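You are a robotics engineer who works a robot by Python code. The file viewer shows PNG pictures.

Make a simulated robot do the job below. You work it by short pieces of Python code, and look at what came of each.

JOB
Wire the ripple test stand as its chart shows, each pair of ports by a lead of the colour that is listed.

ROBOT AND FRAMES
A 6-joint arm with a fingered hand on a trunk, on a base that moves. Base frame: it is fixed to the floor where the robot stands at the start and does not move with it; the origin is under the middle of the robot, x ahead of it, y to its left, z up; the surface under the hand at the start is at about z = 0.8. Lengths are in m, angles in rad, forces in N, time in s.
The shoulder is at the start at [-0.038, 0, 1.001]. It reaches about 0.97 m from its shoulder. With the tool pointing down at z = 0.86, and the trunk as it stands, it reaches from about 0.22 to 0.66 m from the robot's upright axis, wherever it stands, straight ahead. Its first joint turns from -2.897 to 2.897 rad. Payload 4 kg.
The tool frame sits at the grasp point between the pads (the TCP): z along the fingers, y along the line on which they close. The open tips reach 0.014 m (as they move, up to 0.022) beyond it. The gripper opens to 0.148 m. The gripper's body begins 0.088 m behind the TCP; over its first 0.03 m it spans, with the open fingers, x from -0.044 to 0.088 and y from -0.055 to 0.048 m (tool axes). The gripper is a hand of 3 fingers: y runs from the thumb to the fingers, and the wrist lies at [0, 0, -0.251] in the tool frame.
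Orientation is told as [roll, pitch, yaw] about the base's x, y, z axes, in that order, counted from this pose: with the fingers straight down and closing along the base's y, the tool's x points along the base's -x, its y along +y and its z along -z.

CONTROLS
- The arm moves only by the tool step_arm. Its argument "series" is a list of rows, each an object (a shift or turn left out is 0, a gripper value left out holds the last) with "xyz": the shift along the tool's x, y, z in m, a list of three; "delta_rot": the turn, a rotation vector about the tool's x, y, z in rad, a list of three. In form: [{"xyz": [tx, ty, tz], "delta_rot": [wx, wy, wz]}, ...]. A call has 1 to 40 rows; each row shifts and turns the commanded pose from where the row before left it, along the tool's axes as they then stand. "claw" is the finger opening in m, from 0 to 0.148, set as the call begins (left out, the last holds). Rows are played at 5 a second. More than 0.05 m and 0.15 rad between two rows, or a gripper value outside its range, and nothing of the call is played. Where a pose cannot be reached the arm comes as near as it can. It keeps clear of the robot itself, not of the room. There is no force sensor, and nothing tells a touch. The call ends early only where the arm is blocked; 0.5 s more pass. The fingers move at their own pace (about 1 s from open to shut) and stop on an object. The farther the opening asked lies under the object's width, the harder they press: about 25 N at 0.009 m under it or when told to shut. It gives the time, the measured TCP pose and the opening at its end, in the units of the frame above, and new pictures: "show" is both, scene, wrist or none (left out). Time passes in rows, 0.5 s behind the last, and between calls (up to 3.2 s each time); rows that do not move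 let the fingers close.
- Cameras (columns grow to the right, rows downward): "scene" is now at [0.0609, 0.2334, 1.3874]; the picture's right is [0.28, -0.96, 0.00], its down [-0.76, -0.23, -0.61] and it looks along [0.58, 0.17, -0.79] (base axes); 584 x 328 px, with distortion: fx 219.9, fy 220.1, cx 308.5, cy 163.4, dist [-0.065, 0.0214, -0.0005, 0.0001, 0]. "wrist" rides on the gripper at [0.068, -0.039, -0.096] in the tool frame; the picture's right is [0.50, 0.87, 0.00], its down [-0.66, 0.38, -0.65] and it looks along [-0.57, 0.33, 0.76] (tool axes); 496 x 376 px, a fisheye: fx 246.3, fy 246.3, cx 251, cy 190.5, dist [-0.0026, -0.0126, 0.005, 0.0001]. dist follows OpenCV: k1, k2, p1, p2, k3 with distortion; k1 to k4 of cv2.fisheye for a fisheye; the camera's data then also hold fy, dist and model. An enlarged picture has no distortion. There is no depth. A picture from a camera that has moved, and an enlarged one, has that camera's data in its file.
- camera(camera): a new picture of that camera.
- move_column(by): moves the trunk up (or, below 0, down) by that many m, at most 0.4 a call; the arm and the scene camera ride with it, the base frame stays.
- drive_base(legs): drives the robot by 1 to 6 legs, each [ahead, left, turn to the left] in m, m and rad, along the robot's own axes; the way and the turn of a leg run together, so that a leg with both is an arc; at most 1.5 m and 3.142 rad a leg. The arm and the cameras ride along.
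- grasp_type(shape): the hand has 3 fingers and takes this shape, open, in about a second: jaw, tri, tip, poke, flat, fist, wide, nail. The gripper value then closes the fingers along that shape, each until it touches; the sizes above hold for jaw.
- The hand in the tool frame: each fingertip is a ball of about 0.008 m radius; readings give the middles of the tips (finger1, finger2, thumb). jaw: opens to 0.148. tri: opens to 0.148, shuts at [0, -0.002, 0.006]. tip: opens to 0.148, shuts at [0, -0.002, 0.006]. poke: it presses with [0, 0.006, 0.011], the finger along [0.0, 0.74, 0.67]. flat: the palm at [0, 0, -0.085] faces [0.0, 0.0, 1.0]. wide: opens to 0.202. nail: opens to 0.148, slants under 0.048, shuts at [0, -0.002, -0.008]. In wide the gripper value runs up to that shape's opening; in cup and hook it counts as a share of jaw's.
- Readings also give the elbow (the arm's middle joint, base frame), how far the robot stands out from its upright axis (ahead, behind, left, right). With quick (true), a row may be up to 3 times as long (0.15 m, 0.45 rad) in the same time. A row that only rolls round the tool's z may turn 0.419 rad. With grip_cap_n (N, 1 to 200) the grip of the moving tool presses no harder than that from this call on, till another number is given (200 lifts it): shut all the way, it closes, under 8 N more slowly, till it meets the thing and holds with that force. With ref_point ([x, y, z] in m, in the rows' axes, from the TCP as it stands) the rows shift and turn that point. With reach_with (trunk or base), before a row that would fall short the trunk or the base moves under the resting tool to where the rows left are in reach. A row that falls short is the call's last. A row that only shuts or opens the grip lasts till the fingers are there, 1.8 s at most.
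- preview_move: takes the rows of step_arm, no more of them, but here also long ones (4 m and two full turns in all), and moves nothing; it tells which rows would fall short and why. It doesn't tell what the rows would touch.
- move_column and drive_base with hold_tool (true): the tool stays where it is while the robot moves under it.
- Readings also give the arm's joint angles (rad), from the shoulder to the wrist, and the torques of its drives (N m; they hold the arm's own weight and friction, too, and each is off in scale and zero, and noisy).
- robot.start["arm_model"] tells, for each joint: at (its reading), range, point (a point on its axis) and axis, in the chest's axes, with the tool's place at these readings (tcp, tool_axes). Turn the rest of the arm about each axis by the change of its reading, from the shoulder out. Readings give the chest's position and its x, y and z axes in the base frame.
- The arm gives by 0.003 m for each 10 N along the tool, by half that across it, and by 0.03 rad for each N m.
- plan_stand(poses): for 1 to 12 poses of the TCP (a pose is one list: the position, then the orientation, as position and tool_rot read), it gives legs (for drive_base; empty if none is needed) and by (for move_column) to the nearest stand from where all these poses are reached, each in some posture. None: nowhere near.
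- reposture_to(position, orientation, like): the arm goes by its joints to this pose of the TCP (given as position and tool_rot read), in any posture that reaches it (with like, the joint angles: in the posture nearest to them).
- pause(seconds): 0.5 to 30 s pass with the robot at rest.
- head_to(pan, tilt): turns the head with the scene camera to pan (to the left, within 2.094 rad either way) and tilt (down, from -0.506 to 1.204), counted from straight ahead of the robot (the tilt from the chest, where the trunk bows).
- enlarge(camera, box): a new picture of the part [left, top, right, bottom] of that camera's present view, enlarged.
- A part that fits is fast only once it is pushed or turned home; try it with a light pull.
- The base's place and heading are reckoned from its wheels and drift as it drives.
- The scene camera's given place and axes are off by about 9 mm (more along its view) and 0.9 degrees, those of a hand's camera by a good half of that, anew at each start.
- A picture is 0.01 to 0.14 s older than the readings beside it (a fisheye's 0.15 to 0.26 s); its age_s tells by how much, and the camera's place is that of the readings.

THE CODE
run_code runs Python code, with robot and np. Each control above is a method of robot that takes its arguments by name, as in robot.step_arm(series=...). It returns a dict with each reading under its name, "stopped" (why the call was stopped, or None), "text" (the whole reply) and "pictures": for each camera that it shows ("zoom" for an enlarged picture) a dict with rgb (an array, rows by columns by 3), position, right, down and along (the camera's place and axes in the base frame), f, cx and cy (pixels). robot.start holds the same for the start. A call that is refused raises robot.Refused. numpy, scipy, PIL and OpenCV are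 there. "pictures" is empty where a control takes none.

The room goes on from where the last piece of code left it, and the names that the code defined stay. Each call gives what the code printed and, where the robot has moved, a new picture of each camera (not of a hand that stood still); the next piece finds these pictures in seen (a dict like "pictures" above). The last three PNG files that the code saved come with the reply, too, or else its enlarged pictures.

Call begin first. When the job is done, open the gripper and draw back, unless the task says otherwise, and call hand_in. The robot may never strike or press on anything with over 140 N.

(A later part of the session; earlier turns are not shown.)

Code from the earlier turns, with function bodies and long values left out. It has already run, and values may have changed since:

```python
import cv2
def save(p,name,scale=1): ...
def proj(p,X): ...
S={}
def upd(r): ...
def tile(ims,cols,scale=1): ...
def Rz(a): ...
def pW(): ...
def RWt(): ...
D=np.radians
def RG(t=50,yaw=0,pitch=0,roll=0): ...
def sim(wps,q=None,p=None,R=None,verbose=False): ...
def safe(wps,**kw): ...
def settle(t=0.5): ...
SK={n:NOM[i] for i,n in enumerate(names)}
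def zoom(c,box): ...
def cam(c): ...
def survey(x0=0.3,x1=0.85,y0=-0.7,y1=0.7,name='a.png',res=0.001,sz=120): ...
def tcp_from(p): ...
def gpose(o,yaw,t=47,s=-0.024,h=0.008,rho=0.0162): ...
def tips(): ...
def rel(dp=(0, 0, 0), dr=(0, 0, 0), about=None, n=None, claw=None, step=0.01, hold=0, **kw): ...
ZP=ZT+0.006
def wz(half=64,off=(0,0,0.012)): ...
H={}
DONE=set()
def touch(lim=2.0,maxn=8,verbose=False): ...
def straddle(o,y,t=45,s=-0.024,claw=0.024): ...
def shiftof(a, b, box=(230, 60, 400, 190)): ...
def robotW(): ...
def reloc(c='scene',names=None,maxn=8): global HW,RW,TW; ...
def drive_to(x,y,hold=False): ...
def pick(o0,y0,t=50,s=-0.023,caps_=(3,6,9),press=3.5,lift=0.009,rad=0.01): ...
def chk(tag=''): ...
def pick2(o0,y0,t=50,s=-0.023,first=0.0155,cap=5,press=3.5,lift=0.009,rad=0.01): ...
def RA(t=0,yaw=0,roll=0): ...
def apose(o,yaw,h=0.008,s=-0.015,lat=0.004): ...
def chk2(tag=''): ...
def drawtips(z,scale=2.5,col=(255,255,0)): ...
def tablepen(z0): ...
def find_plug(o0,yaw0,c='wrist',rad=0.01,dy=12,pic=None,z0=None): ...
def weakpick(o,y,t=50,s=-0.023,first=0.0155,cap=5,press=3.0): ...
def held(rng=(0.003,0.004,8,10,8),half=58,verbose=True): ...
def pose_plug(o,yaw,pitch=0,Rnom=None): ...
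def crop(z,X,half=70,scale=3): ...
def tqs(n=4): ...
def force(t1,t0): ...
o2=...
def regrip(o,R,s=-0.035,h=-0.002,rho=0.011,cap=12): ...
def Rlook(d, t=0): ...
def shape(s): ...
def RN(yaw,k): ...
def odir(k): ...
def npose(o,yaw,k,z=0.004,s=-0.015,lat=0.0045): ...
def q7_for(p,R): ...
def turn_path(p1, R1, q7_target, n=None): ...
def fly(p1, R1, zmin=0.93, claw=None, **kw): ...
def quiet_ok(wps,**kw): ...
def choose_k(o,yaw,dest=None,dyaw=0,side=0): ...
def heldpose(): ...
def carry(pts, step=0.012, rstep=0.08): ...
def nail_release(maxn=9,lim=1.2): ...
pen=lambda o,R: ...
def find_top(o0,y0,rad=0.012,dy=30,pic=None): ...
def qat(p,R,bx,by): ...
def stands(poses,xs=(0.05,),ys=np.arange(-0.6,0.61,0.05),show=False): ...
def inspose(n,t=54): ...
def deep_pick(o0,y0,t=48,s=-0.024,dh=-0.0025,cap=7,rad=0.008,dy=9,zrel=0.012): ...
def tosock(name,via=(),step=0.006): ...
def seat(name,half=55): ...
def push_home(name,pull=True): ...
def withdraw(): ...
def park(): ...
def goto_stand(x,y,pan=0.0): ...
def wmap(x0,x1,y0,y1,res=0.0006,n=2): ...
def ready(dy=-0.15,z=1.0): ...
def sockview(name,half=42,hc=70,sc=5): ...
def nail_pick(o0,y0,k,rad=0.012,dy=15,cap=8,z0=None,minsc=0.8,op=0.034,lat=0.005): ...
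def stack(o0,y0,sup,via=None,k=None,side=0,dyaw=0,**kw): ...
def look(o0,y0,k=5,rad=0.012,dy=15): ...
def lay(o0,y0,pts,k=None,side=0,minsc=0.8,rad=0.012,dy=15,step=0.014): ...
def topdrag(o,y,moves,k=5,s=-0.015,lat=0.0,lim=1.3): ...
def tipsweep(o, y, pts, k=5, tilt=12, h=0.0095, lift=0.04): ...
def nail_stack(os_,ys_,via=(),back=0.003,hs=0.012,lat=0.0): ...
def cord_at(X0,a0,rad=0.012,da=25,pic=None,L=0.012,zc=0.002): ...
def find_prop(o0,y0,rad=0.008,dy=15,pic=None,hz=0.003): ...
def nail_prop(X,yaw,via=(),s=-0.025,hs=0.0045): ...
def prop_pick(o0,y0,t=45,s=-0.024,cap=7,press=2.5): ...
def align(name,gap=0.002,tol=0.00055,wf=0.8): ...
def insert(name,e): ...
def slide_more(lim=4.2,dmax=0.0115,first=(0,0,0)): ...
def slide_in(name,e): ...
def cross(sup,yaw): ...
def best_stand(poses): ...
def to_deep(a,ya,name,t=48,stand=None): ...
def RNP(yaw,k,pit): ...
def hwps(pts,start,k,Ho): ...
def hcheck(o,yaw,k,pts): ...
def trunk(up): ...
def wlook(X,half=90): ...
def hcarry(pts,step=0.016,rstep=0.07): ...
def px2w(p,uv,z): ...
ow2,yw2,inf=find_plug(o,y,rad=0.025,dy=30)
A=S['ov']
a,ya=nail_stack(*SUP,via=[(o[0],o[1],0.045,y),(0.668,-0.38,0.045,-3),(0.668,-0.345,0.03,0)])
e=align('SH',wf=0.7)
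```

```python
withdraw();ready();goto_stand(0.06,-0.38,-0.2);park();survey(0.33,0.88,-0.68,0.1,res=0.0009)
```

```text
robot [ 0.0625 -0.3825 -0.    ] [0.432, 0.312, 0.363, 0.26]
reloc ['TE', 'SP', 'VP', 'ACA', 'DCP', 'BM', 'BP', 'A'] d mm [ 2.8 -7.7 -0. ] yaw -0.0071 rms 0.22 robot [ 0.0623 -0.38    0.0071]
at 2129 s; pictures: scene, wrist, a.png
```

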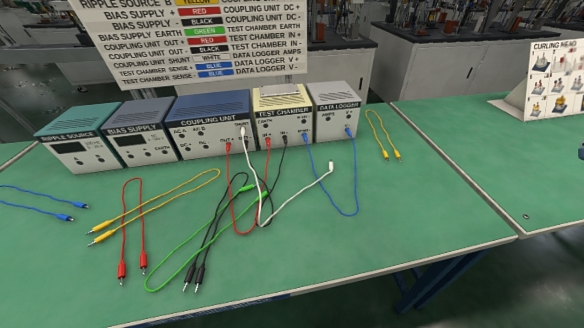

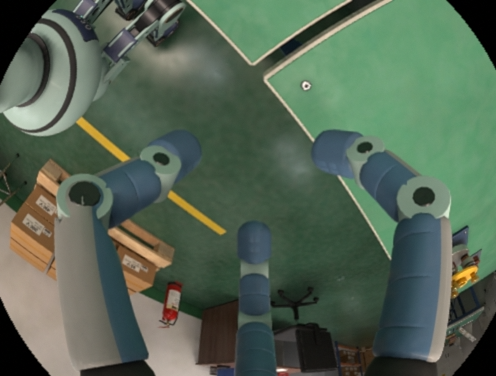

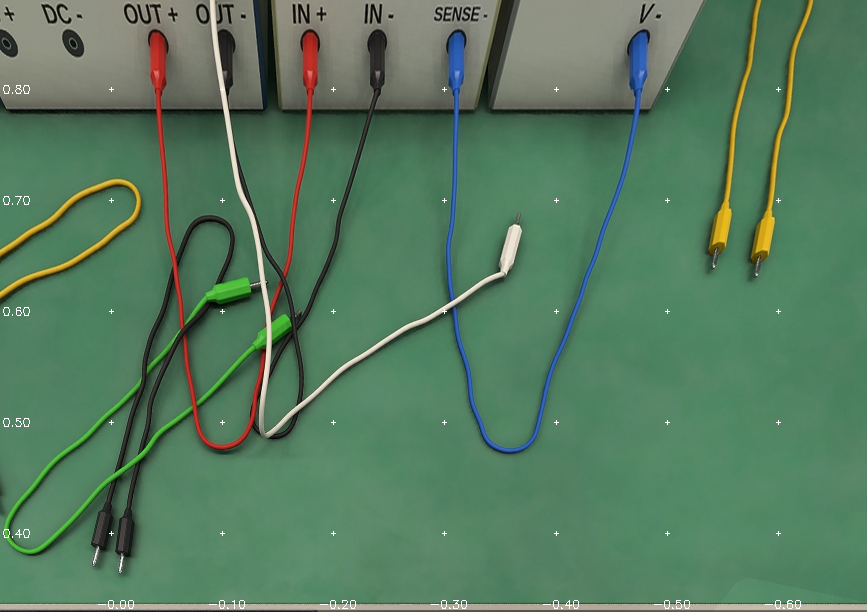

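```python
ready();SUPy=look([0.657,-0.545],170,k=2,rad=0.012,dy=12)
sup=cross(SUPy,SUPy[1]-180)
o,y=nail_pick([0.672,-0.362,ZP],-14,5)
a,ya=nail_stack(*sup,via=[(o[0],o[1],0.05,y),(0.68,-0.50,0.055,-12),(0.69,-0.565,0.03,-12),(0.688,-0.563,0.022,-12)],back=0.0,lat=-0.0003)
```

```text
look [ 0.6572 -0.5452  0.8065] 169.9 {'sc': np.float64(1.7), 'dz': np.float64(-0.1), 'pitch': np.float64(-0.3)}
found [ 0.6704 -0.3618  0.8065] -14.9 {'sc': np.float64(1.87), 'dz': np.float64(-0.8), 'pitch': np.float64(0.5)}
touch z -0.0005 o 0.0148 gap 0.0219 [0.0151 0.0128 0.0149]
carried [ 0.6855 -0.5517  0.8279] o 0.0147 gap 0.0219
stack at [ 0.6869 -0.5506  0.8162] -9.8 target [ 0.6867 -0.5508  0.8065]
top [ 0.6883 -0.551   0.8188] [  1.7   0.1 -11.2] sc 1.84
at 2177 s; pictures: scene, wrist, a.png
```

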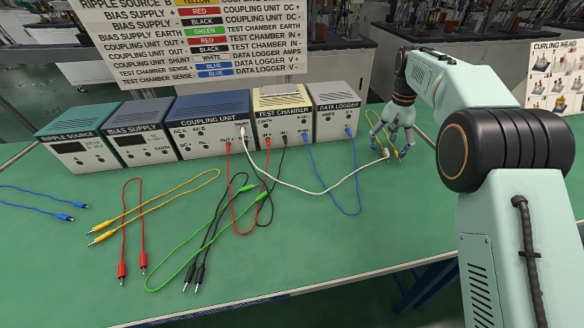

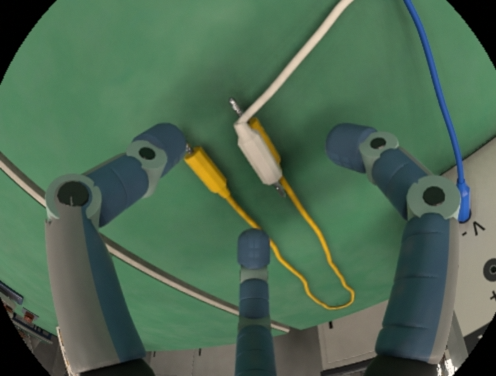

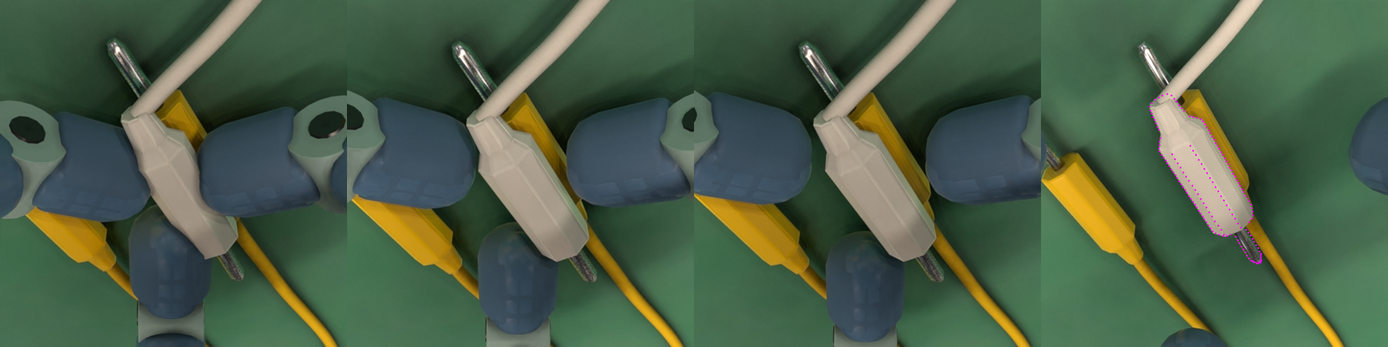

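```python
def gripinfo():
    pc,Rc=tcp_from(S['z']);T=pc+tips()@Rc.T;o=pc+Rc@H['o'];ax=(Rc@H['R'])[:,0];ey=np.cross([0,0,1],ax);ey/=np.linalg.norm(ey);ez=np.cross(ax,ey)
    return ((T[1:]-o)@ez).mean(),((T[1:]-o)@ax).mean()
def go_align(name,via,wf=0.7):
    h,s=gripinfo();print('grip h %.1f s %.1f'%(h*1000,s*1000));A=S['ov']
    if h>0.0012 or not(-0.030<s<-0.018): raise RuntimeError('poor grip')
    tosock(name,via=via);e=align(name,wf=wf)
    save(np.hstack([cv2.resize(A,(700,700)),sockview(name),cv2.resize(S['ov'],(700,700))]),'a.png',0.6);return e
to_deep(a,ya,'AMP')
sc=deep_pick(a,ya,dh=-0.004)
e=go_align('AMP',[(0.705,-0.53,0.87,-5),(0.725,-0.46,0.90,0),(0.725,-0.39,0.898,0)])
```

```text
[[1.64, 0.06, -0.05], [1.61, 0.06, -0.1], [1.44, 0.0, -0.1], [1.43, 0.0, -0.15]]
robot [ 0.0586 -0.0501 -0.0069] [0.536, 0.312, 0.35, 0.26]
reloc ['ACA', 'DCP', 'BM', 'BP', 'TE', 'A', 'SP', 'VP'] d mm [ 0.9 -0.7 -0. ] yaw -0.0049 rms 0.17 robot [ 0.058  -0.0529 -0.002 ]
top [ 0.6884 -0.5524  0.8185] [ -1.9  -0.2 -11.5] sc 1.76
around z 0.8232 tiph [0.0303 0.0141 0.0137] rho [0.0147 0.0147 0.0161] tz [0.0049 0.0055 0.0045] o 0.0186 tq [-19.59, -6.76] -0.3 tilt 48.0
closed z 0.8238 tiph [0.0292 0.016  0.0156] rho [0.0126 0.0135 0.013 ] tz [0.0053 0.0049 0.0049] o 0.0142 tq [-19.1, -6.06] -0.19 tilt 48.1
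held [ 0.6893 -0.552   0.8277] [ 0.1 12.7 -9.3] sc 1.09 side s,y,h [-23.1 -11.2  -3.  -22.3  12.8  -3.3] top [-15.6   1.   11.1] o 0.0136
grip h -3.2 s -22.7
held [ 0.7057 -0.529   0.8688] [-1.6  2.  -4.7] sc 1.55 side s,y,h [-23.3 -10.8  -2.7 -22.5  13.1  -2.3] top [-16.5   0.4  11.2] o 0.0136
held [ 0.7259 -0.4602  0.8993] [-1.6 -0.2  0.8] sc 1.70 side s,y,h [-23.8 -10.4  -2.2 -22.6  13.5  -1.9] top [-16.8   0.8  11.6] o 0.0135
held [ 0.7254 -0.3904  0.8989] [-1.6  1.  -0.9] sc 1.47 side s,y,h [-23.6 -10.4  -2.1 -22.9  13.5  -1.7] top [-17.    0.9  11.9] o 0.0137
held [ 0.7381 -0.3776  0.8969] [-1.3  0.6 -0.8] sc 1.41 side s,y,h [-22.7 -11.3  -2.8 -22.4  12.7  -2.5] top [-16.5   0.2  11.2] o 0.0137
e[-10.8  -0.7   0.5] p[-7.1 -6.7] r149 df1.7 py[0. 1.] | e[-3.2  1.8  0.6] p[-0.4 -1.7] r150 df2.5 py[2. 1.] | e[-1.8  0.8  1.3] p[-0.4  0. ] r150 df2.4 py[1. 1.] 5
at 2225 s; pictures: scene, wrist, a.png
```

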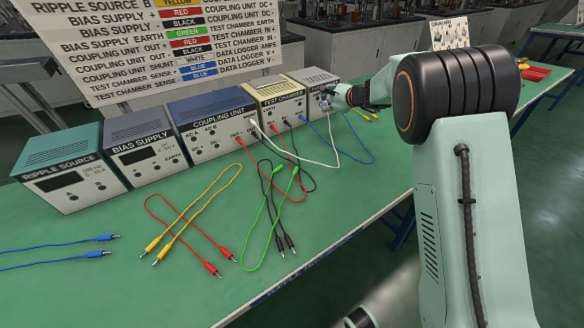

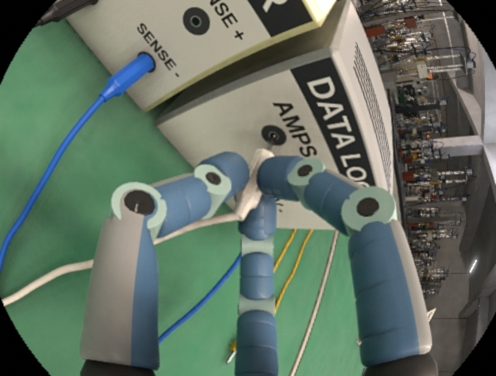

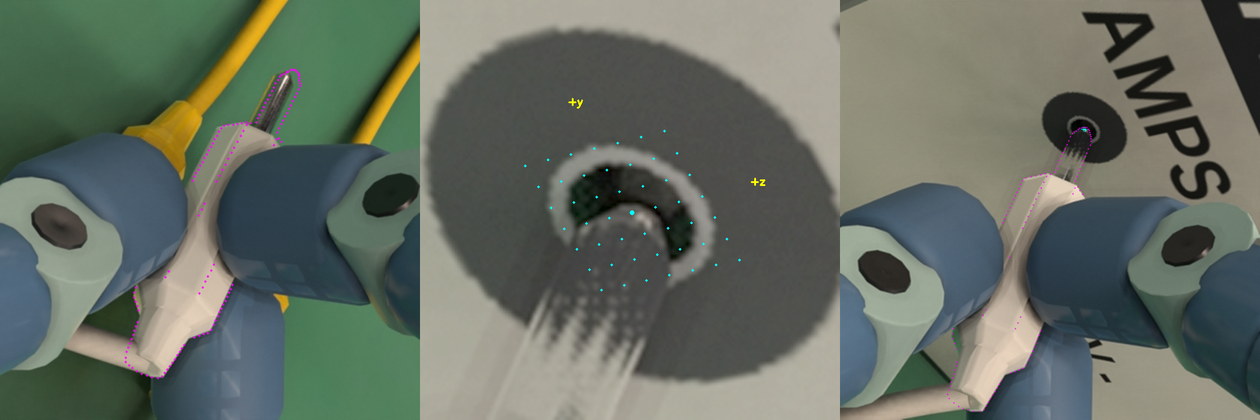

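```python
def finish(name,e):
    insert(name,e);print(sorted(DONE))
    if name in DONE:
        save(tile(S['ims'][-2:],2),'a.png',0.6);withdraw();return True
if finish('AMP',e):
    ready();goto_stand(0.06,0.1,-0.1);park();survey(0.33,0.88,-0.62,0.66,name='b.png',res=0.001)
```

```text
-1.1 [ 0.7 -0.6 -0.3] | 0.4 [-0.6  0.2 -0.1] | 1.3 [-0.4  0.3  0.4] | 2.9 [0.8 0.1 0.2] | 4.8 [ 3.1 -0.5  0.1] | 5.6 [ 3.6 -0.3  0.3] | 7.5 [ 2.5 -0.2  0.5] | 9.5 [ 1.6 -0.2  0.3] | 11.0 [ 2.5 -0.4  1.1] | 11.3 [ 5.2 -0.8  1.8] | 0.0128
AMP gap mm 5.8 lat [-0.1 -0.1] rpy [-2.6 -1.   0.6] sc 1.41 disc True
regrip [-3.9 -1.3 -1. ] 0.0069 [0.0097 0.0114 0.0118] [[-27.5, -2.0, 12.0], [-34.4, -10.8, -2.1], [-33.8, 9.4, -1.6]]
push [(2.3, 7.7), (3.2, 9.2), (6.3, 5.9), (6.8, 7.0), (6.4, 10.2), (6.8, 11.5)]
pull [(6.3, 5.4), (6.1, 1.2), (5.4, 0.4), (5.6, -1.7)]
AMP gap mm -0.0 lat [-0.2 -0. ] rpy [-1.6  0.1  0.5] sc 1.51 disc True
['AMP', 'IM', 'IP', 'OM', 'OP', 'SH', 'SM', 'VM']
robot [ 0.0644  0.0996 -0.001 ] [0.43, 0.312, 0.363, 0.26]
reloc ['BP', 'A', 'BM', 'ACA', 'ACB', 'DCM', 'TE'] d mm [ 1.  -0.6 -0.1] yaw -0.0017 rms 0.19 robot [0.0633 0.099  0.0007]
at 2283 s; pictures: scene, wrist, a.png, b.png
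```

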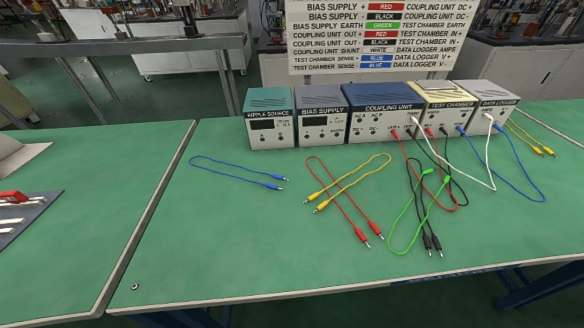

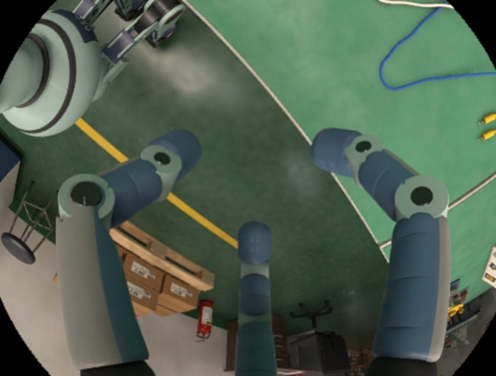

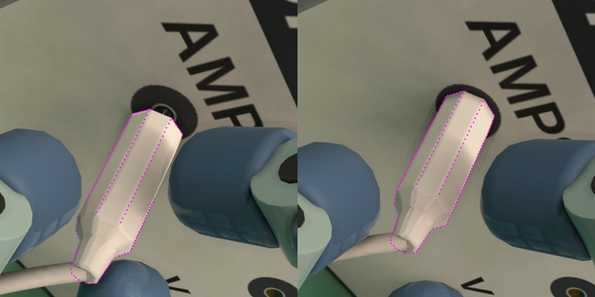

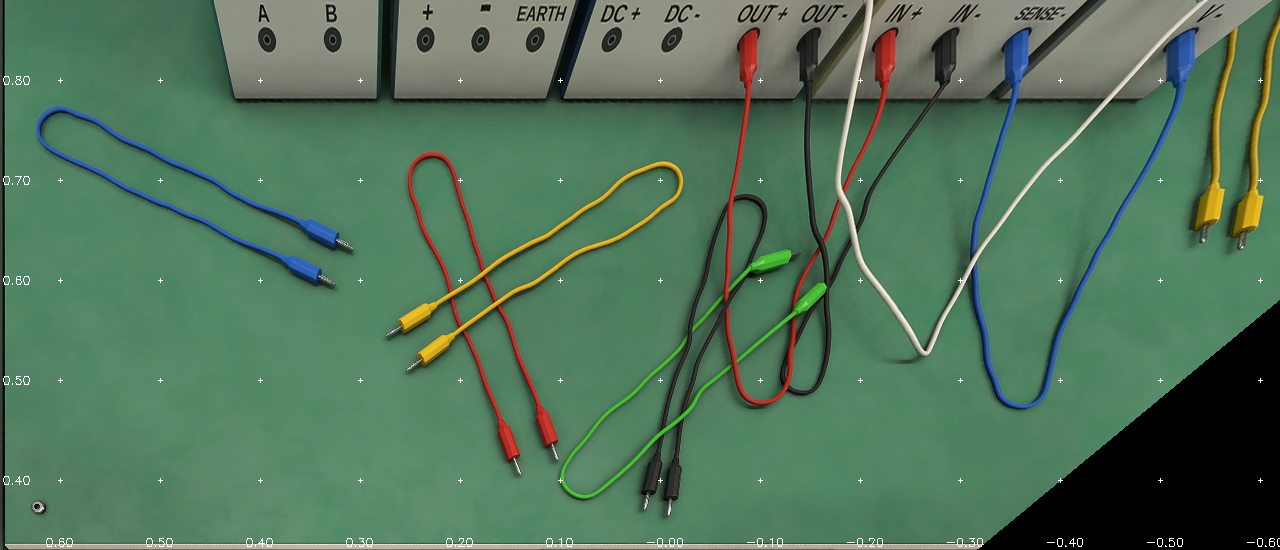

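```python
trunk(True);goto_stand(0.06,0.30,-0.1)
P1=[(0.60,0.35,0.03,-115),(0.62,0.42,0.18,-80,0),(0.64,0.46,0.32,-30,15),(0.62,0.42,0.48,0,50),(0.62,0.36,0.64,0,75),(0.58,0.33,0.76,0,80),(0.50,0.30,0.78,0,80)]
assert hcheck([0.598,0.343],-115,5,P1)
o,y=nail_pick([0.598,0.343,ZP],-115,5)
hcarry(P1[:2]);A=wz(110,(0,0,0.01))['rgb'];hcarry(P1[2:],step=0.014);settle(1);save(A,'a.png',0.6)
```

```text
chest [-0.0016  0.1009  1.0822]
robot [ 0.0585  0.2963 -0.0043] [0.434, 0.301, 0.343, 0.26]
reloc ['A', 'BP', 'BM', 'ACA', 'ACB', 'DCM', 'TE', 'VP'] d mm [-1.4 -0.7 -0. ] yaw -0.0023 rms 0.15 robot [ 0.0593  0.2953 -0.002 ]
sim ok True res 0.0 margins [2.4523 0.993  0.9073 2.2211 0.7171 1.3855] jump 0.08 qend [ 0.0274 -0.473   0.      1.4784  0.0515  0.5737 -0.5672]
q6 min 0.34 q7 -0.57 1.62
found [0.6052 0.3419 0.8065] -116.1 {'sc': np.float64(1.5), 'dz': np.float64(-0.8), 'pitch': np.float64(0.1)}
early touch 0.0041 1.379999999999999
Traceback (most recent call last):
  File "code171", line 4, in <module>
    o,y=nail_pick([0.598,0.343,ZP],-115,5)
        ~~~~~~~~~^^^^^^^^^^^^^^^^^^^^^^^^^
RuntimeError: nails blocked at 0.0042
at 2307 s; pictures: scene, wrist, a.png
```

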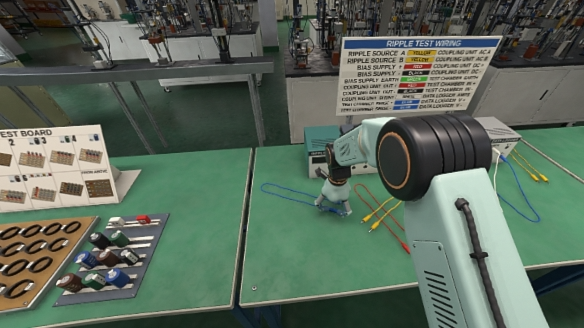

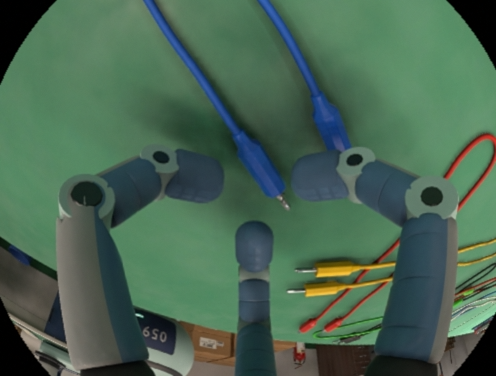

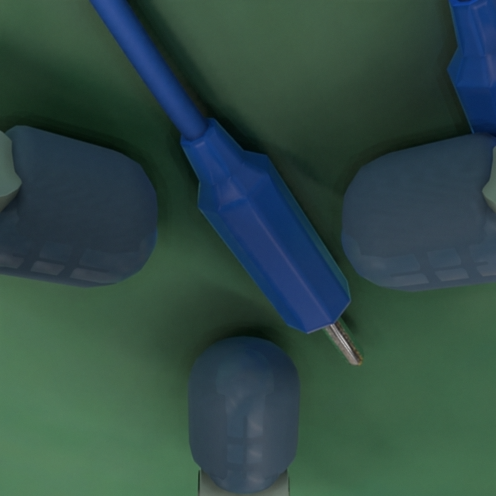

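```python
rel([0,0,0.03],claw=0.075)
assert hcheck([0.605,0.342],-116,4,P1)
o,y=nail_pick([0.605,0.342,ZP],-116,4)
hcarry(P1[:2]);A=wz(110,(0,0,0.01))['rgb'];hcarry(P1[2:],step=0.014);settle(1);save(A,'a.png',0.6)
```

```text
sim ok True res 0.0 margins [2.4375 0.9933 0.9141 2.149  0.6974 1.4908] jump 0.07 qend [-0.039  -0.4728  0.      1.4783 -0.0708  0.574  -1.5112]
q6 min 0.36 q7 -1.51 0.56
found [0.6044 0.3405 0.8065] -116.5 {'sc': np.float64(1.66), 'dz': np.float64(-0.2), 'pitch': np.float64(-0.2)}
touch z -0.0013 o 0.0145 gap 0.0239 [0.0126 0.012  0.0181]
at [0.621 0.419 0.18 ] o 0.0144 gap 0.0240
at [0.496 0.298 0.779] o 0.0144 gap 0.0241
at 2345 s; pictures: scene, wrist, a.png
```

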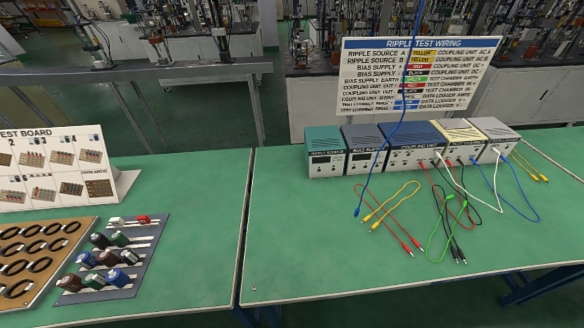

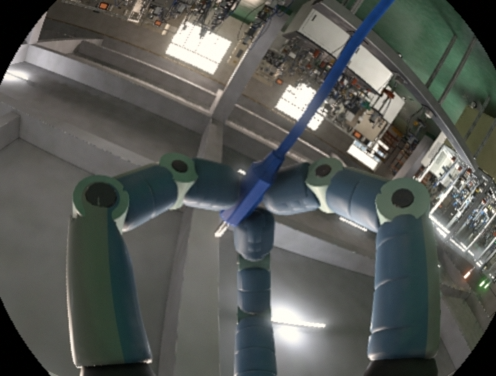

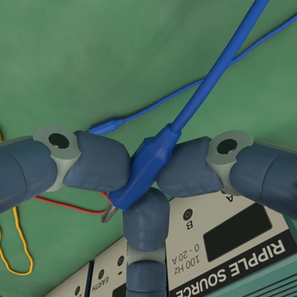

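```python
drive_to(0.06,-0.50);settle(2);upd(robot.head_to(pan=-0.15,tilt=0.72));settle();reloc('scene')
hcarry([(0.56,-0.57,0.74,0,82),(0.62,-0.61,0.705,0,85)],step=0.006);settle(4)
def hangview(L=0.645,half=0.09):
    o=heldpose()[0];X=np.array([o[0]-0.01,o[1],o[2]-L]);s=cam('scene');u=proj(s,X)[0]
    z=zoom('scene',[u[0]-55,u[1]-31,u[0]+55,u[1]+31]);im=z['rgb'].copy()
    for dx in np.arange(-0.04,0.041,0.02):
        for dy in np.arange(-0.04,0.041,0.02): cv2.circle(im,tuple(np.round(proj(z,X+[dx,dy,0])[0]).astype(int).tolist()),3 if abs(dx)+abs(dy)<1e-6 else 1,(255,0,255),-1)
    print('grid centre',X);return im
A=hangview();settle(0.7);B=hangview();save(np.hstack([A,B]),'a.png')
```

```text
robot [ 0.0577 -0.495  -0.013 ] [0.447, 0.301, 0.342, 0.26]
reloc ['TE', 'VP', 'ACB', 'ACA', 'DCM', 'BM', 'BP', 'A'] d mm [ 1.6 -9.  -0. ] yaw -0.012 rms 0.23 robot [ 0.0624 -0.4946 -0.001 ]
at [ 0.62  -0.612  0.704] o 0.0143 gap 0.0241
grid centre [ 0.6101 -0.612   0.8658]
grid centre [ 0.6101 -0.612   0.8658]
at 2373 s; pictures: scene, wrist, a.png
```

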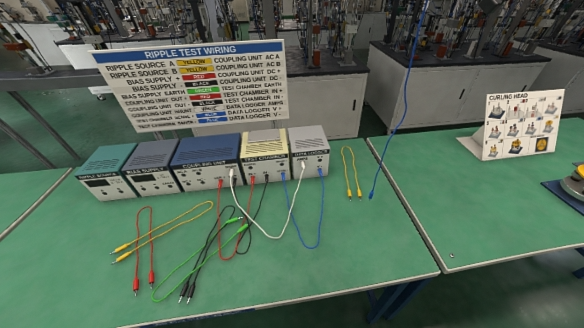

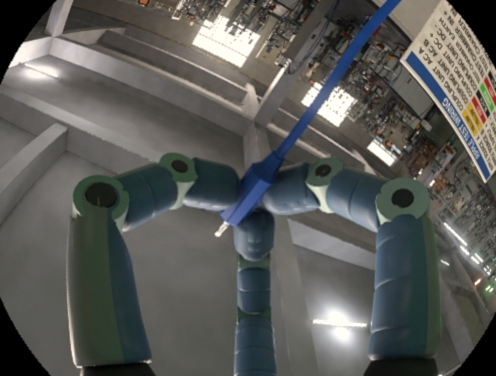

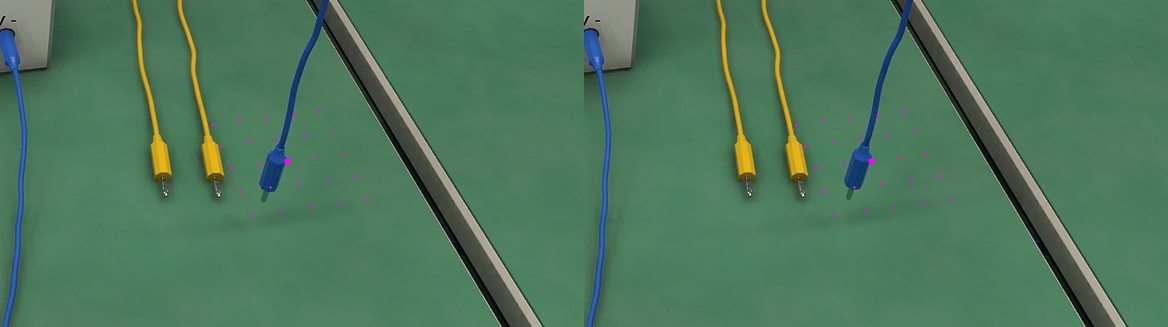

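```python
def laydown(touch_xy,apex,end,yaw,zt=0.678):
    t=np.array(touch_xy);ap=np.array(apex);en=np.array(end);y0=S['yawu'];f=lambda u:tuple(t+(ap-t)*u);g=lambda u:tuple(ap+(en-ap)*u)
    hcarry([tuple(t)+(zt+0.018,y0,85)],step=0.004);settle(2)
    hcarry([tuple(t)+(zt,y0,85)],step=0.004)
    hcarry([f(0.15)+(zt-0.013,y0,85),f(0.32)+(zt-0.048,y0,80)],step=0.006)
    hcarry([f(0.7)+(0.56,y0,70),f(0.95)+(0.45,yaw,55),f(1.0)+(0.37,yaw,45),g(0.22)+(0.29,yaw,30),g(0.52)+(0.2,yaw,18),g(0.83)+(0.1,yaw,6),g(1.0)+(0.03,yaw,0)],step=0.011)
laydown((0.65,-0.628),(0.35,-0.38),(0.67,-0.495),-17)
hcarry([(0.67,-0.495,0.006,-17)],step=0.008)
o,y=nail_release();o2,y2,inf=find_plug(o,y,rad=0.025,dy=30);print(o2,y2,inf)
SUPy=look([0.657,-0.545],170,k=2,rad=0.012,dy=12)
save(wmap(0.52,0.74,-0.67,-0.42,res=0.0005),'a.png')
```

```text
at [ 0.65  -0.629  0.696] o 0.0143 gap 0.0241
at [ 0.65  -0.63   0.678] o 0.0143 gap 0.0241
sim ok False res 0.0 margins [ 2.4623  1.0453  0.6719  1.3969  1.6001 -0.0009] jump 0.12 qend [ 0.2191 -0.4208  0.      1.8937  1.1268  0.2421 -2.6876]
Traceback (most recent call last):
  File "code174", line 7, in <module>
    laydown((0.65,-0.628),(0.35,-0.38),(0.67,-0.495),-17)
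    ~~~~~~~^^^^^^^^^^^^^^^^^^^^^^^^^^^^^^^^^^^^^^^^^^^^^^
  File "code174", line 5, in laydown
    hcarry([f(0.15)+(zt-0.013,y0,85),f(0.32)+(zt-0.048,y0,80)],step=0.006)
    ~~~~~~^^^^^^^^^^^^^^^^^^^^^^^^^^^^^^^^^^^^^^^^^^^^^^^^^^^^^^^^^^^^^^^^
  File "code159", line 3, in hcarry
    safe(wps,step=step,rstep=rstep);S['yawu']=pts[-1][3];S['pit']=pts[-1][4] if len(pts[-1])>4 else 0;settle()
    ~~~~^^^^^^^^^^^^^^^^^^^^^^^^^^^
  File "code13", line 20, in safe
    if not ok: raise RuntimeError('path not ok')
               ^^^^^^^^^^^^^^^^^^^^^^^^^^^^^^^^^
RuntimeError: path not ok
at 2380 s; pictures: scene, wrist
```

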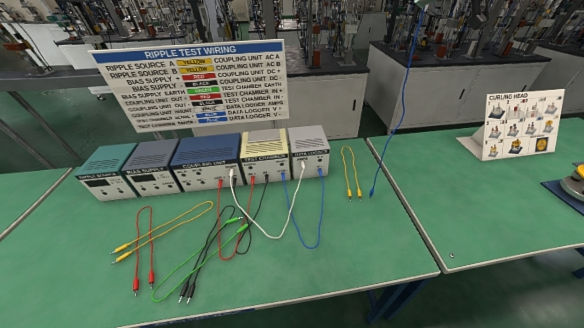

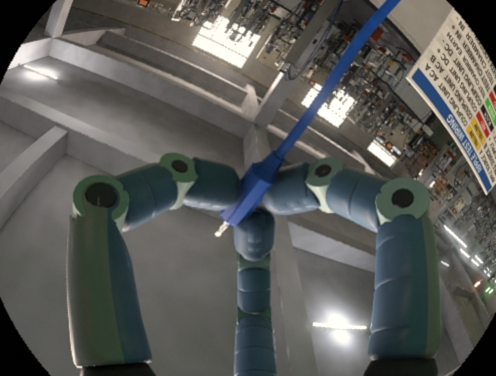

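```python
def laypts(touch_xy,apex,end,yaw,zt=0.678,p0=72):
    t=np.array(touch_xy);ap=np.array(apex);en=np.array(end);rw=robotW()
    f=lambda u:tuple(t+(ap-t)*u);g=lambda u:tuple(ap+(en-ap)*u)
    az=lambda xy:float(np.degrees(np.arctan2(xy[1]-rw[1],xy[0]-rw[0]+0.05)))
    A=[tuple(t)+(zt,az(t),p0),f(0.15)+(zt-0.013,az(f(0.15)),p0-4),f(0.32)+(zt-0.048,az(f(0.32)),p0-10)]
    B=[f(0.7)+(0.56,az(f(0.7)),52),f(0.95)+(0.45,(az(ap)+yaw)/2,40),f(1.0)+(0.37,yaw,30),g(0.22)+(0.29,yaw,20),g(0.52)+(0.2,yaw,12),g(0.83)+(0.1,yaw,4),g(1.0)+(0.03,yaw,0)]
    return A,B
def hsim(pts):
    ok,Q=sim(hwps(pts,(pW()+RWt()@H['o'],S['yawu'],S.get('pit',0)),H['k'],H['o']),verbose=True);print('q6 min',Q[:,5].min().round(2),'q7',Q[:,6].min().round(2),Q[:,6].max().round(2));return ok
A,B=laypts((0.65,-0.628),(0.35,-0.38),(0.67,-0.495),-17)
assert hsim(A+B)
hcarry(A,step=0.006);hcarry(B,step=0.011)
hcarry([(0.67,-0.495,0.006,-17)],step=0.008)
o,y=nail_release();o2,y2,inf=find_plug(o,y,rad=0.025,dy=30);print(o2,y2,inf)
SUPy=look([0.657,-0.545],170,k=2,rad=0.012,dy=12)
save(wmap(0.52,0.74,-0.67,-0.42,res=0.0005),'a.png')
```

```text
sim ok True res 0.0 margins [2.0238 0.8197 0.3615 1.4783 0.8806 0.096 ] jump 0.29 qend [-0.0148  0.8078  0.      1.2376 -0.0031  0.9293 -1.2569]
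q6 min 0.36 q7 -2.91 -0.21
at [ 0.554 -0.548  0.63 ] o 0.0137 gap 0.0238
at [ 0.673 -0.496  0.029] o 0.0137 gap 0.0224
at [ 0.669 -0.495  0.006] o 0.0137 gap 0.0224
set down [ 0.6683 -0.4943  0.8053] -17.4
[ 0.6665 -0.4932  0.8065] -16.408885410809695 {'sc': np.float64(1.57), 'dz': np.float64(-0.1), 'pitch': np.float64(-0.2)}
look [ 0.6566 -0.5446  0.8065] 169.3 {'sc': np.float64(1.71), 'dz': np.float64(-0.1), 'pitch': np.float64(-0.5)}
at 2421 s; pictures: scene, wrist, a.png
```

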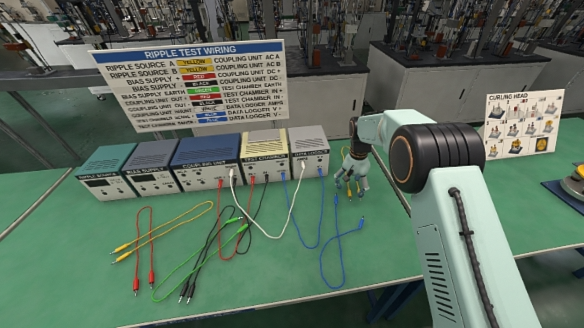

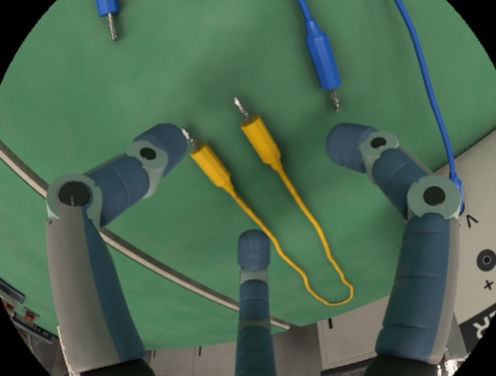

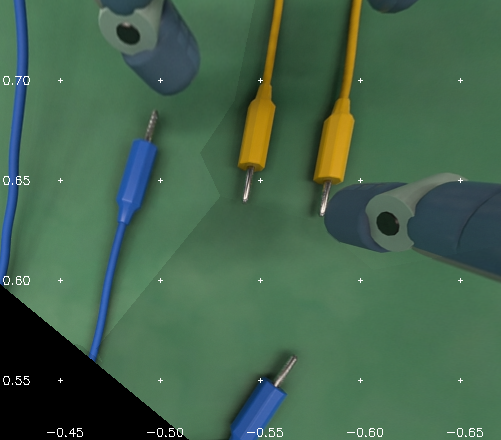

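```python
sup=cross(SUPy,SUPy[1]-180-4)
o,y=nail_pick(o2,y2,5)
a,ya=nail_stack(*sup,via=[(o[0],o[1],0.022,y),(0.69,-0.575,0.024,-12),(0.687,-0.56,0.022,-14)],back=0.0,lat=0.0)
save(np.hstack([S['ov'],zoom('scene',[290,170,410,300])['rgb'][:496]]) if False else S['ov'],'b.png',0.5)
```

```text
found [ 0.6684 -0.4928  0.8065] -16.4 {'sc': np.float64(1.6), 'dz': np.float64(-0.2), 'pitch': np.float64(0.2)}
touch z -0.0007 o 0.0121 gap 0.0223 [0.0155 0.0117 0.0132]
carried [ 0.6843 -0.5506  0.828 ] o 0.0121 gap 0.0232
stack at [ 0.6866 -0.5517  0.8161] -14.5 target [ 0.6858 -0.5512  0.8065]
top [ 0.683  -0.5541  0.8183] [  0.6   0.2 -16.7] sc 1.83
at 2457 s; pictures: scene, wrist, a.png, b.png
```

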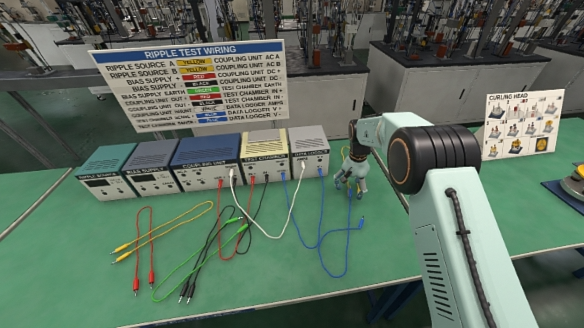

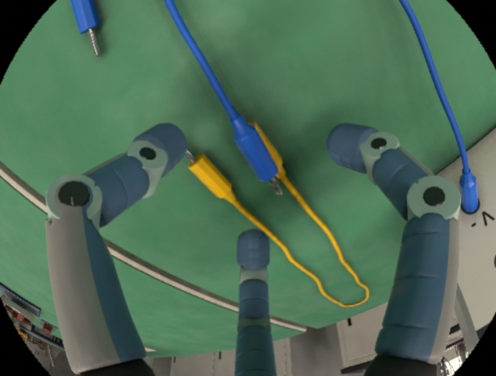

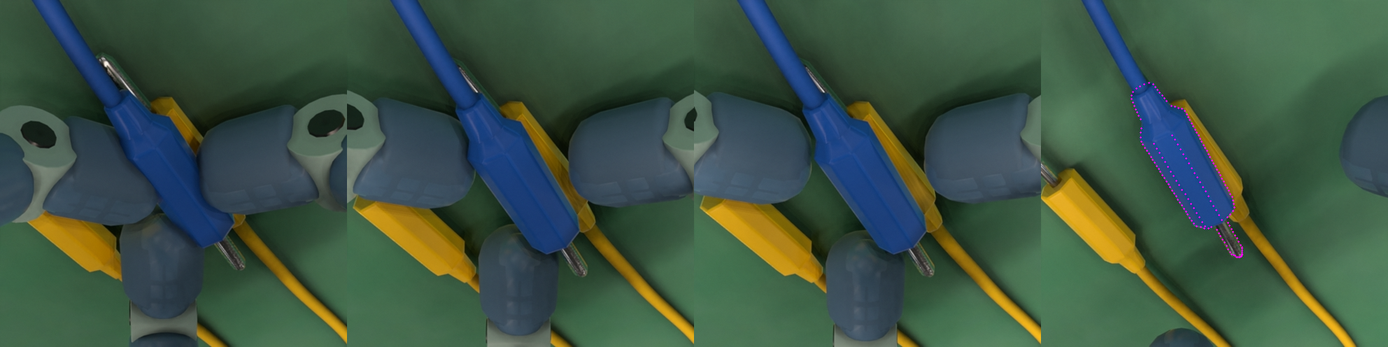

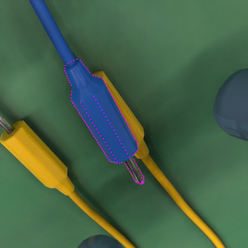

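```python
def to_deep(a,ya,name,t=48,stand=None):
    rel([-0.04,0,0.07],step=0.02)
    if S.get('up'): trunk(False)
    shape('jaw')
    m,bx,by=best_stand([gpose(a,ya,t,h=0.015),inspose(name)]) if stand is None else (1,)+tuple(stand)
    rw=robotW();sg=-1 if by>(a[1]+SK[name][1])/2 else 1
    fly([rw[0]+0.48,rw[1]+sg*0.18,1.0],RG(22,-sg*5),zmin=0.95,claw=0.06)
    drive_to(bx,by);upd(robot.head_to(pan=float(np.clip(np.arctan2(0.1-by-0.2,0.65),-0.6,0.4)),tilt=0.72));settle();reloc('scene')
to_deep(a,ya,'SP')
sc=deep_pick(a,ya,dh=-0.004)
e=go_align('SP',[(0.70,-0.53,0.875,-8),(0.72,-0.45,0.93,0),(0.725,-0.33,0.932,0),(0.725,-0.30,0.905,0)])
```

```text
chest [ 0.0169 -0.4948  0.882 ]
[[1.45, 0.06, -0.05], [1.36, 0.06, 0.0], [1.26, 0.0, -0.1], [1.26, -0.05, -0.15]]
robot [ 0.0567 -0.0425 -0.008 ] [0.536, 0.312, 0.346, 0.26]
reloc ['ACA', 'ACB', 'BM', 'BP', 'DCM', 'A', 'TE', 'VP'] d mm [-1.1 -2.1 -0.1] yaw -0.0064 rms 0.17 robot [ 0.0584 -0.0449 -0.0016]
top [ 0.6809 -0.5509  0.8169] [  3.4   1.4 -17.5] sc 1.89
around z 0.8232 tiph [0.0326 0.0113 0.0122] rho [0.0191 0.0181 0.0175] tz [0.0062 0.0065 0.0061] o 0.02 tq [-20.48, -6.91] -0.46 tilt 47.6
closed z 0.8241 tiph [0.031  0.0144 0.0145] rho [0.014  0.0138 0.015 ] tz [0.0044 0.0052 0.0047] o 0.0173 tq [-19.51, -6.27] -0.33 tilt 47.6
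held [ 0.6824 -0.5525  0.8285] [  4.4   8.9 -17.5] sc 1.69 side s,y,h [-24.9 -10.8  -4.  -24.8  12.9  -5.9] top [-14.9   1.8  13. ] o 0.017
grip h -4.9 s -24.9
held [ 0.7005 -0.5308  0.8749] [ 3.3  0.4 -8.5] sc 1.64 side s,y,h [-24.7 -11.   -4.6 -24.7  12.7  -6.1] top [-15.    1.3  12.8] o 0.017
held [ 0.7197 -0.4492  0.9297] [4.7 0.5 0.1] sc 1.66 side s,y,h [-24.8 -11.   -4.  -24.8  12.7  -6.2] top [-15.1   1.8  13. ] o 0.0173
held [ 0.7254 -0.3284  0.9328] [4.  0.7 0.2] sc 1.77 side s,y,h [-24.9 -10.8  -4.1 -24.8  12.9  -5.9] top [-15.4   1.8  13.3] o 0.0174
held [ 0.725  -0.3015  0.9057] [ 5.3 -0.6  0.8] sc 1.67 side s,y,h [-25.2 -10.6  -3.6 -24.8  13.1  -5.9] top [-15.3   2.2  13.4] o 0.0176
held [ 0.7372 -0.2996  0.8965] [ 4.2  0.8 -1.4] sc 1.61 side s,y,h [-24.3 -11.5  -4.8 -24.4  12.2  -6.7] top [-14.9   1.2  12.5] o 0.0176
e[-11.7  -0.1   1.6] p[-7.2 -7.1] r146 df2.3 py[-0. -0.] | e[-1.3  1.3  1.4] p[0.4 0.4] r147 df1.9 py[1. 1.] | e[-0.7  0.8  0.8] p[0.3 0.1] r147 df2.1 py[1. 1.] 9
at 2519 s; pictures: scene, wrist, a.png
```

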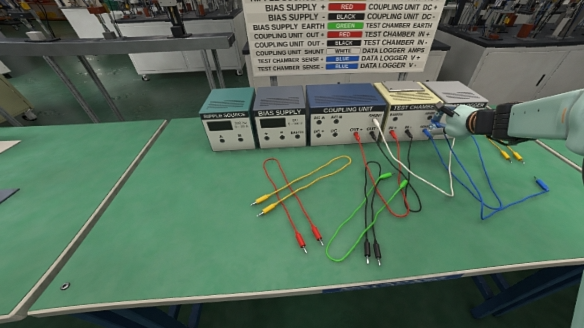

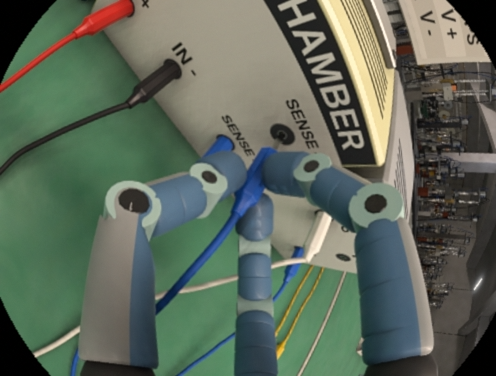

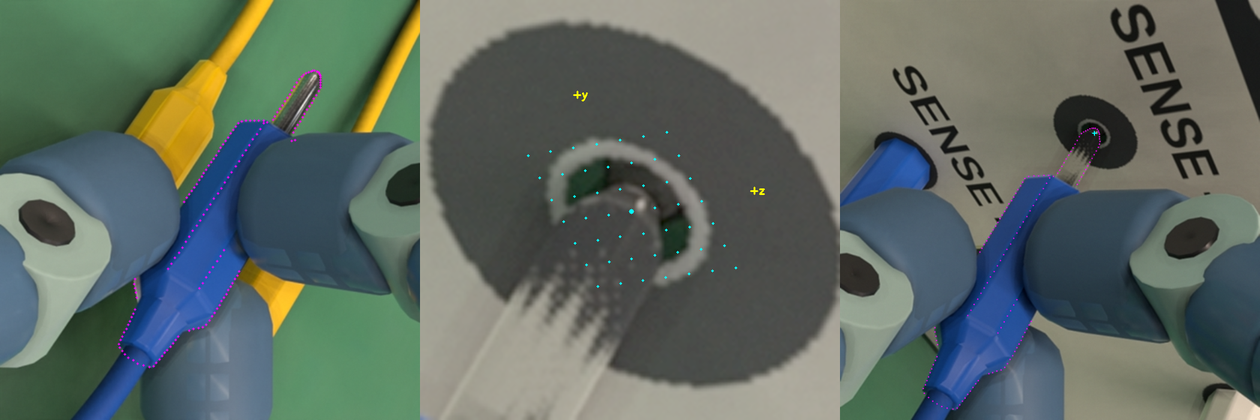

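```python
if finish('SP',e):
    ready();goto_stand(0.06,-0.42,-0.1);park();survey(0.33,0.86,-0.68,-0.1,name='b.png',res=0.001)
```

```text
-0.7 [-0.2  0.3  0.3] | 1.6 [-1.1  0.5  0.4] | 1.8 [-0.4  0.2 -0. ] | 2.6 [0.5 0.1 0.1] | 4.7 [1.  0.1 0.5] | 6.2 [ 1.7  0.3 -0.1] | 9.0 [ 2.  -0.  -0.1] | 9.6 [ 2.6 -0.3 -0. ] | 11.2 [2.3 0.6 0.7] | 13.8 [ 4.7 -0.2 -0.2] | 0.0154
SP gap mm 5.2 lat [-0.1 -0.2] rpy [ 1.9 -1.6  1. ] sc 1.69 disc True
regrip [-1.6 -1.8 -0. ] 0.0077 [0.0105 0.0108 0.0134] [[-25.5, -0.1, 11.6], [-35.3, -10.5, -0.5], [-34.7, 10.4, -3.2]]
push [(0.7, 7.5), (1.8, 9.5), (4.7, 6.6), (6.6, 9.6), (7.0, 11.3), (6.6, 14.0)]
pull [(7.3, 8.0), (6.0, 2.3), (5.8, 1.5), (5.3, -1.9)]
SP gap mm -0.1 lat [-0.  -0.2] rpy [-2.9 -0.3 -0.2] sc 1.62 disc True
['AMP', 'IM', 'IP', 'OM', 'OP', 'SH', 'SM', 'SP', 'VM']
robot [ 0.0641 -0.4264 -0.0056] [0.433, 0.312, 0.34, 0.26]
reloc ['TE', 'VP', 'ACB', 'DCP', 'BE', 'BM', 'B', 'A'] d mm [ 3.1 -7.  -0.1] yaw -0.0056 rms 0.18 robot [ 0.0638 -0.4236  0.0001]
at 2579 s; pictures: scene, wrist, a.png, b.png
```

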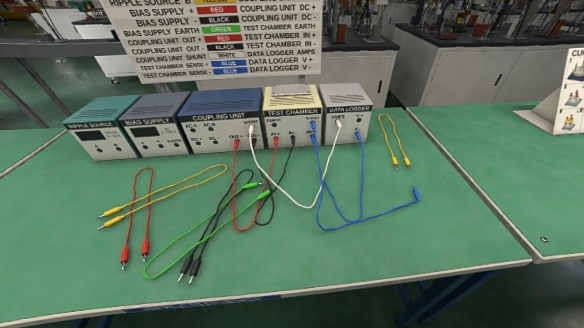

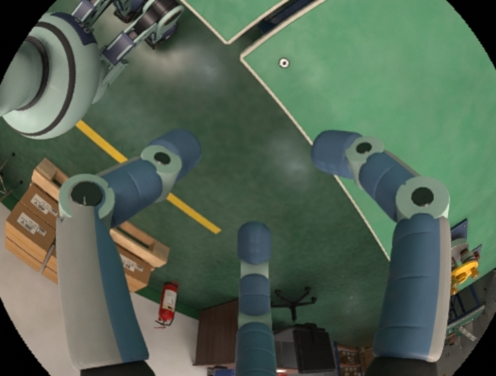

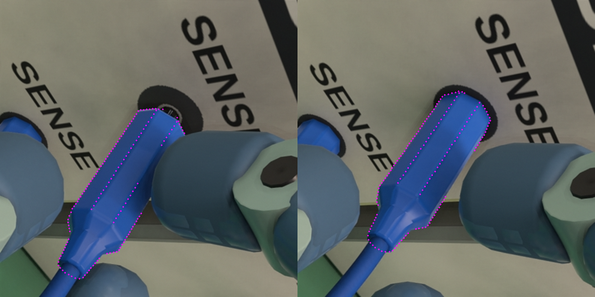

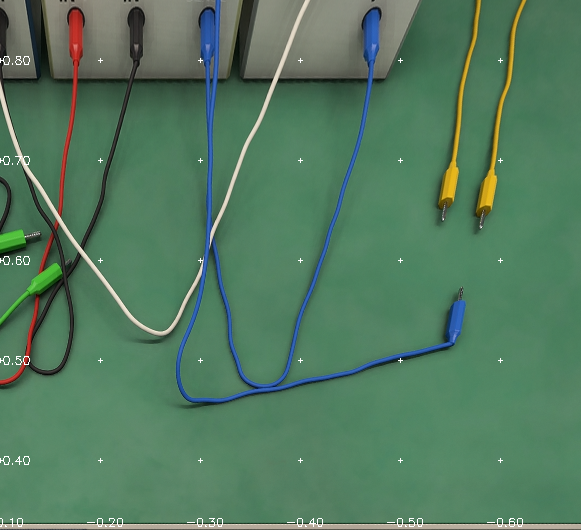

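```python
ready();SUPy=look([0.657,-0.545],170,k=2,rad=0.012,dy=12)
sup=cross(SUPy,SUPy[1]-180)
o,y=nail_pick([0.557,-0.558,ZP],-11,5)
a,ya=nail_stack(*sup,via=[(o[0],o[1],0.05,y),(0.60,-0.55,0.12,-11),(0.68,-0.555,0.08,-11),(0.695,-0.562,0.024,-11)],back=0.0,lat=0.0)
```

```text
look [ 0.6573 -0.5453  0.8065] 170.2 {'sc': np.float64(1.75), 'dz': np.float64(-0.5), 'pitch': np.float64(-0.7)}
found [ 0.5555 -0.5582  0.8065] -10.0 {'sc': np.float64(1.55), 'dz': np.float64(0.2), 'pitch': np.float64(-0.1)}
touch z -0.0015 o 0.015 gap 0.0231 [0.0156 0.0119 0.0142]
carried [ 0.6866 -0.5492  0.8279] o 0.0143 gap 0.0231
stack at [ 0.6863 -0.552   0.8178] -9.8 target [ 0.6869 -0.5504  0.8065]
top [ 0.6847 -0.5448  0.8154] [-10.2   5.5 -15.4] sc 1.17
at 2627 s; pictures: scene, wrist, a.png
```

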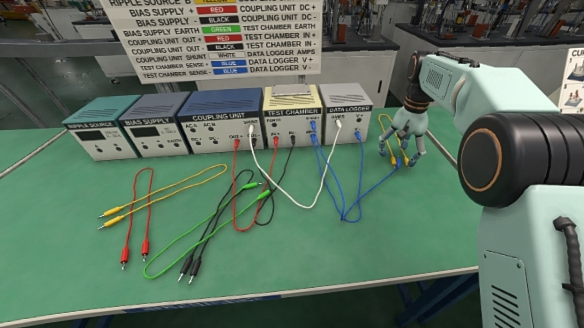

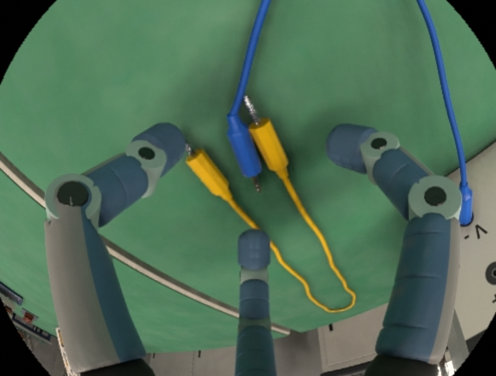

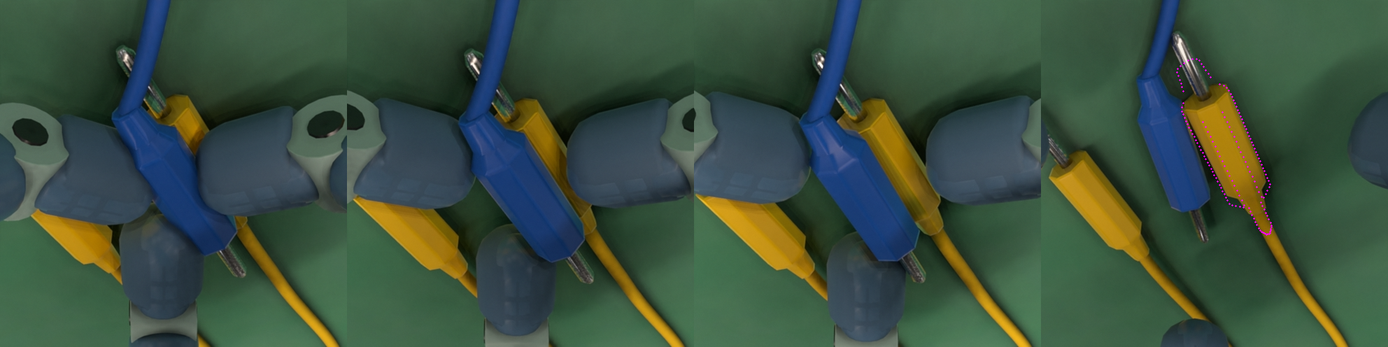

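```python
X,ac=cord_at([0.605,-0.515],-45,rad=0.02);n=Rz(D(ac))[:,1];print(n)
tipsweep([0,0,0],0,[tuple((X+0.016*n)[:2]),tuple((X-0.03*n)[:2]),tuple((X-0.03*n)[:2]+[-0.035,0]),tuple((X-0.022*n)[:2]+[-0.03,0])],h=0.0085)
p,R=npose([0.63,-0.56,ZP],-15,5,z=0.06);safe([(p,R)],step=0.02);settle()
save(wmap(0.50,0.72,-0.66,-0.44,res=0.0005),'a.png')
```

```text
cord [ 0.6173 -0.506   0.8025] -54.0 sc 0.79
[0.809  0.5878 0.    ]
off [ 3.4 -1.4 -0.3] tips h [0.017 0.03  0.031]
at 2641 s; pictures: scene, wrist, a.png
```

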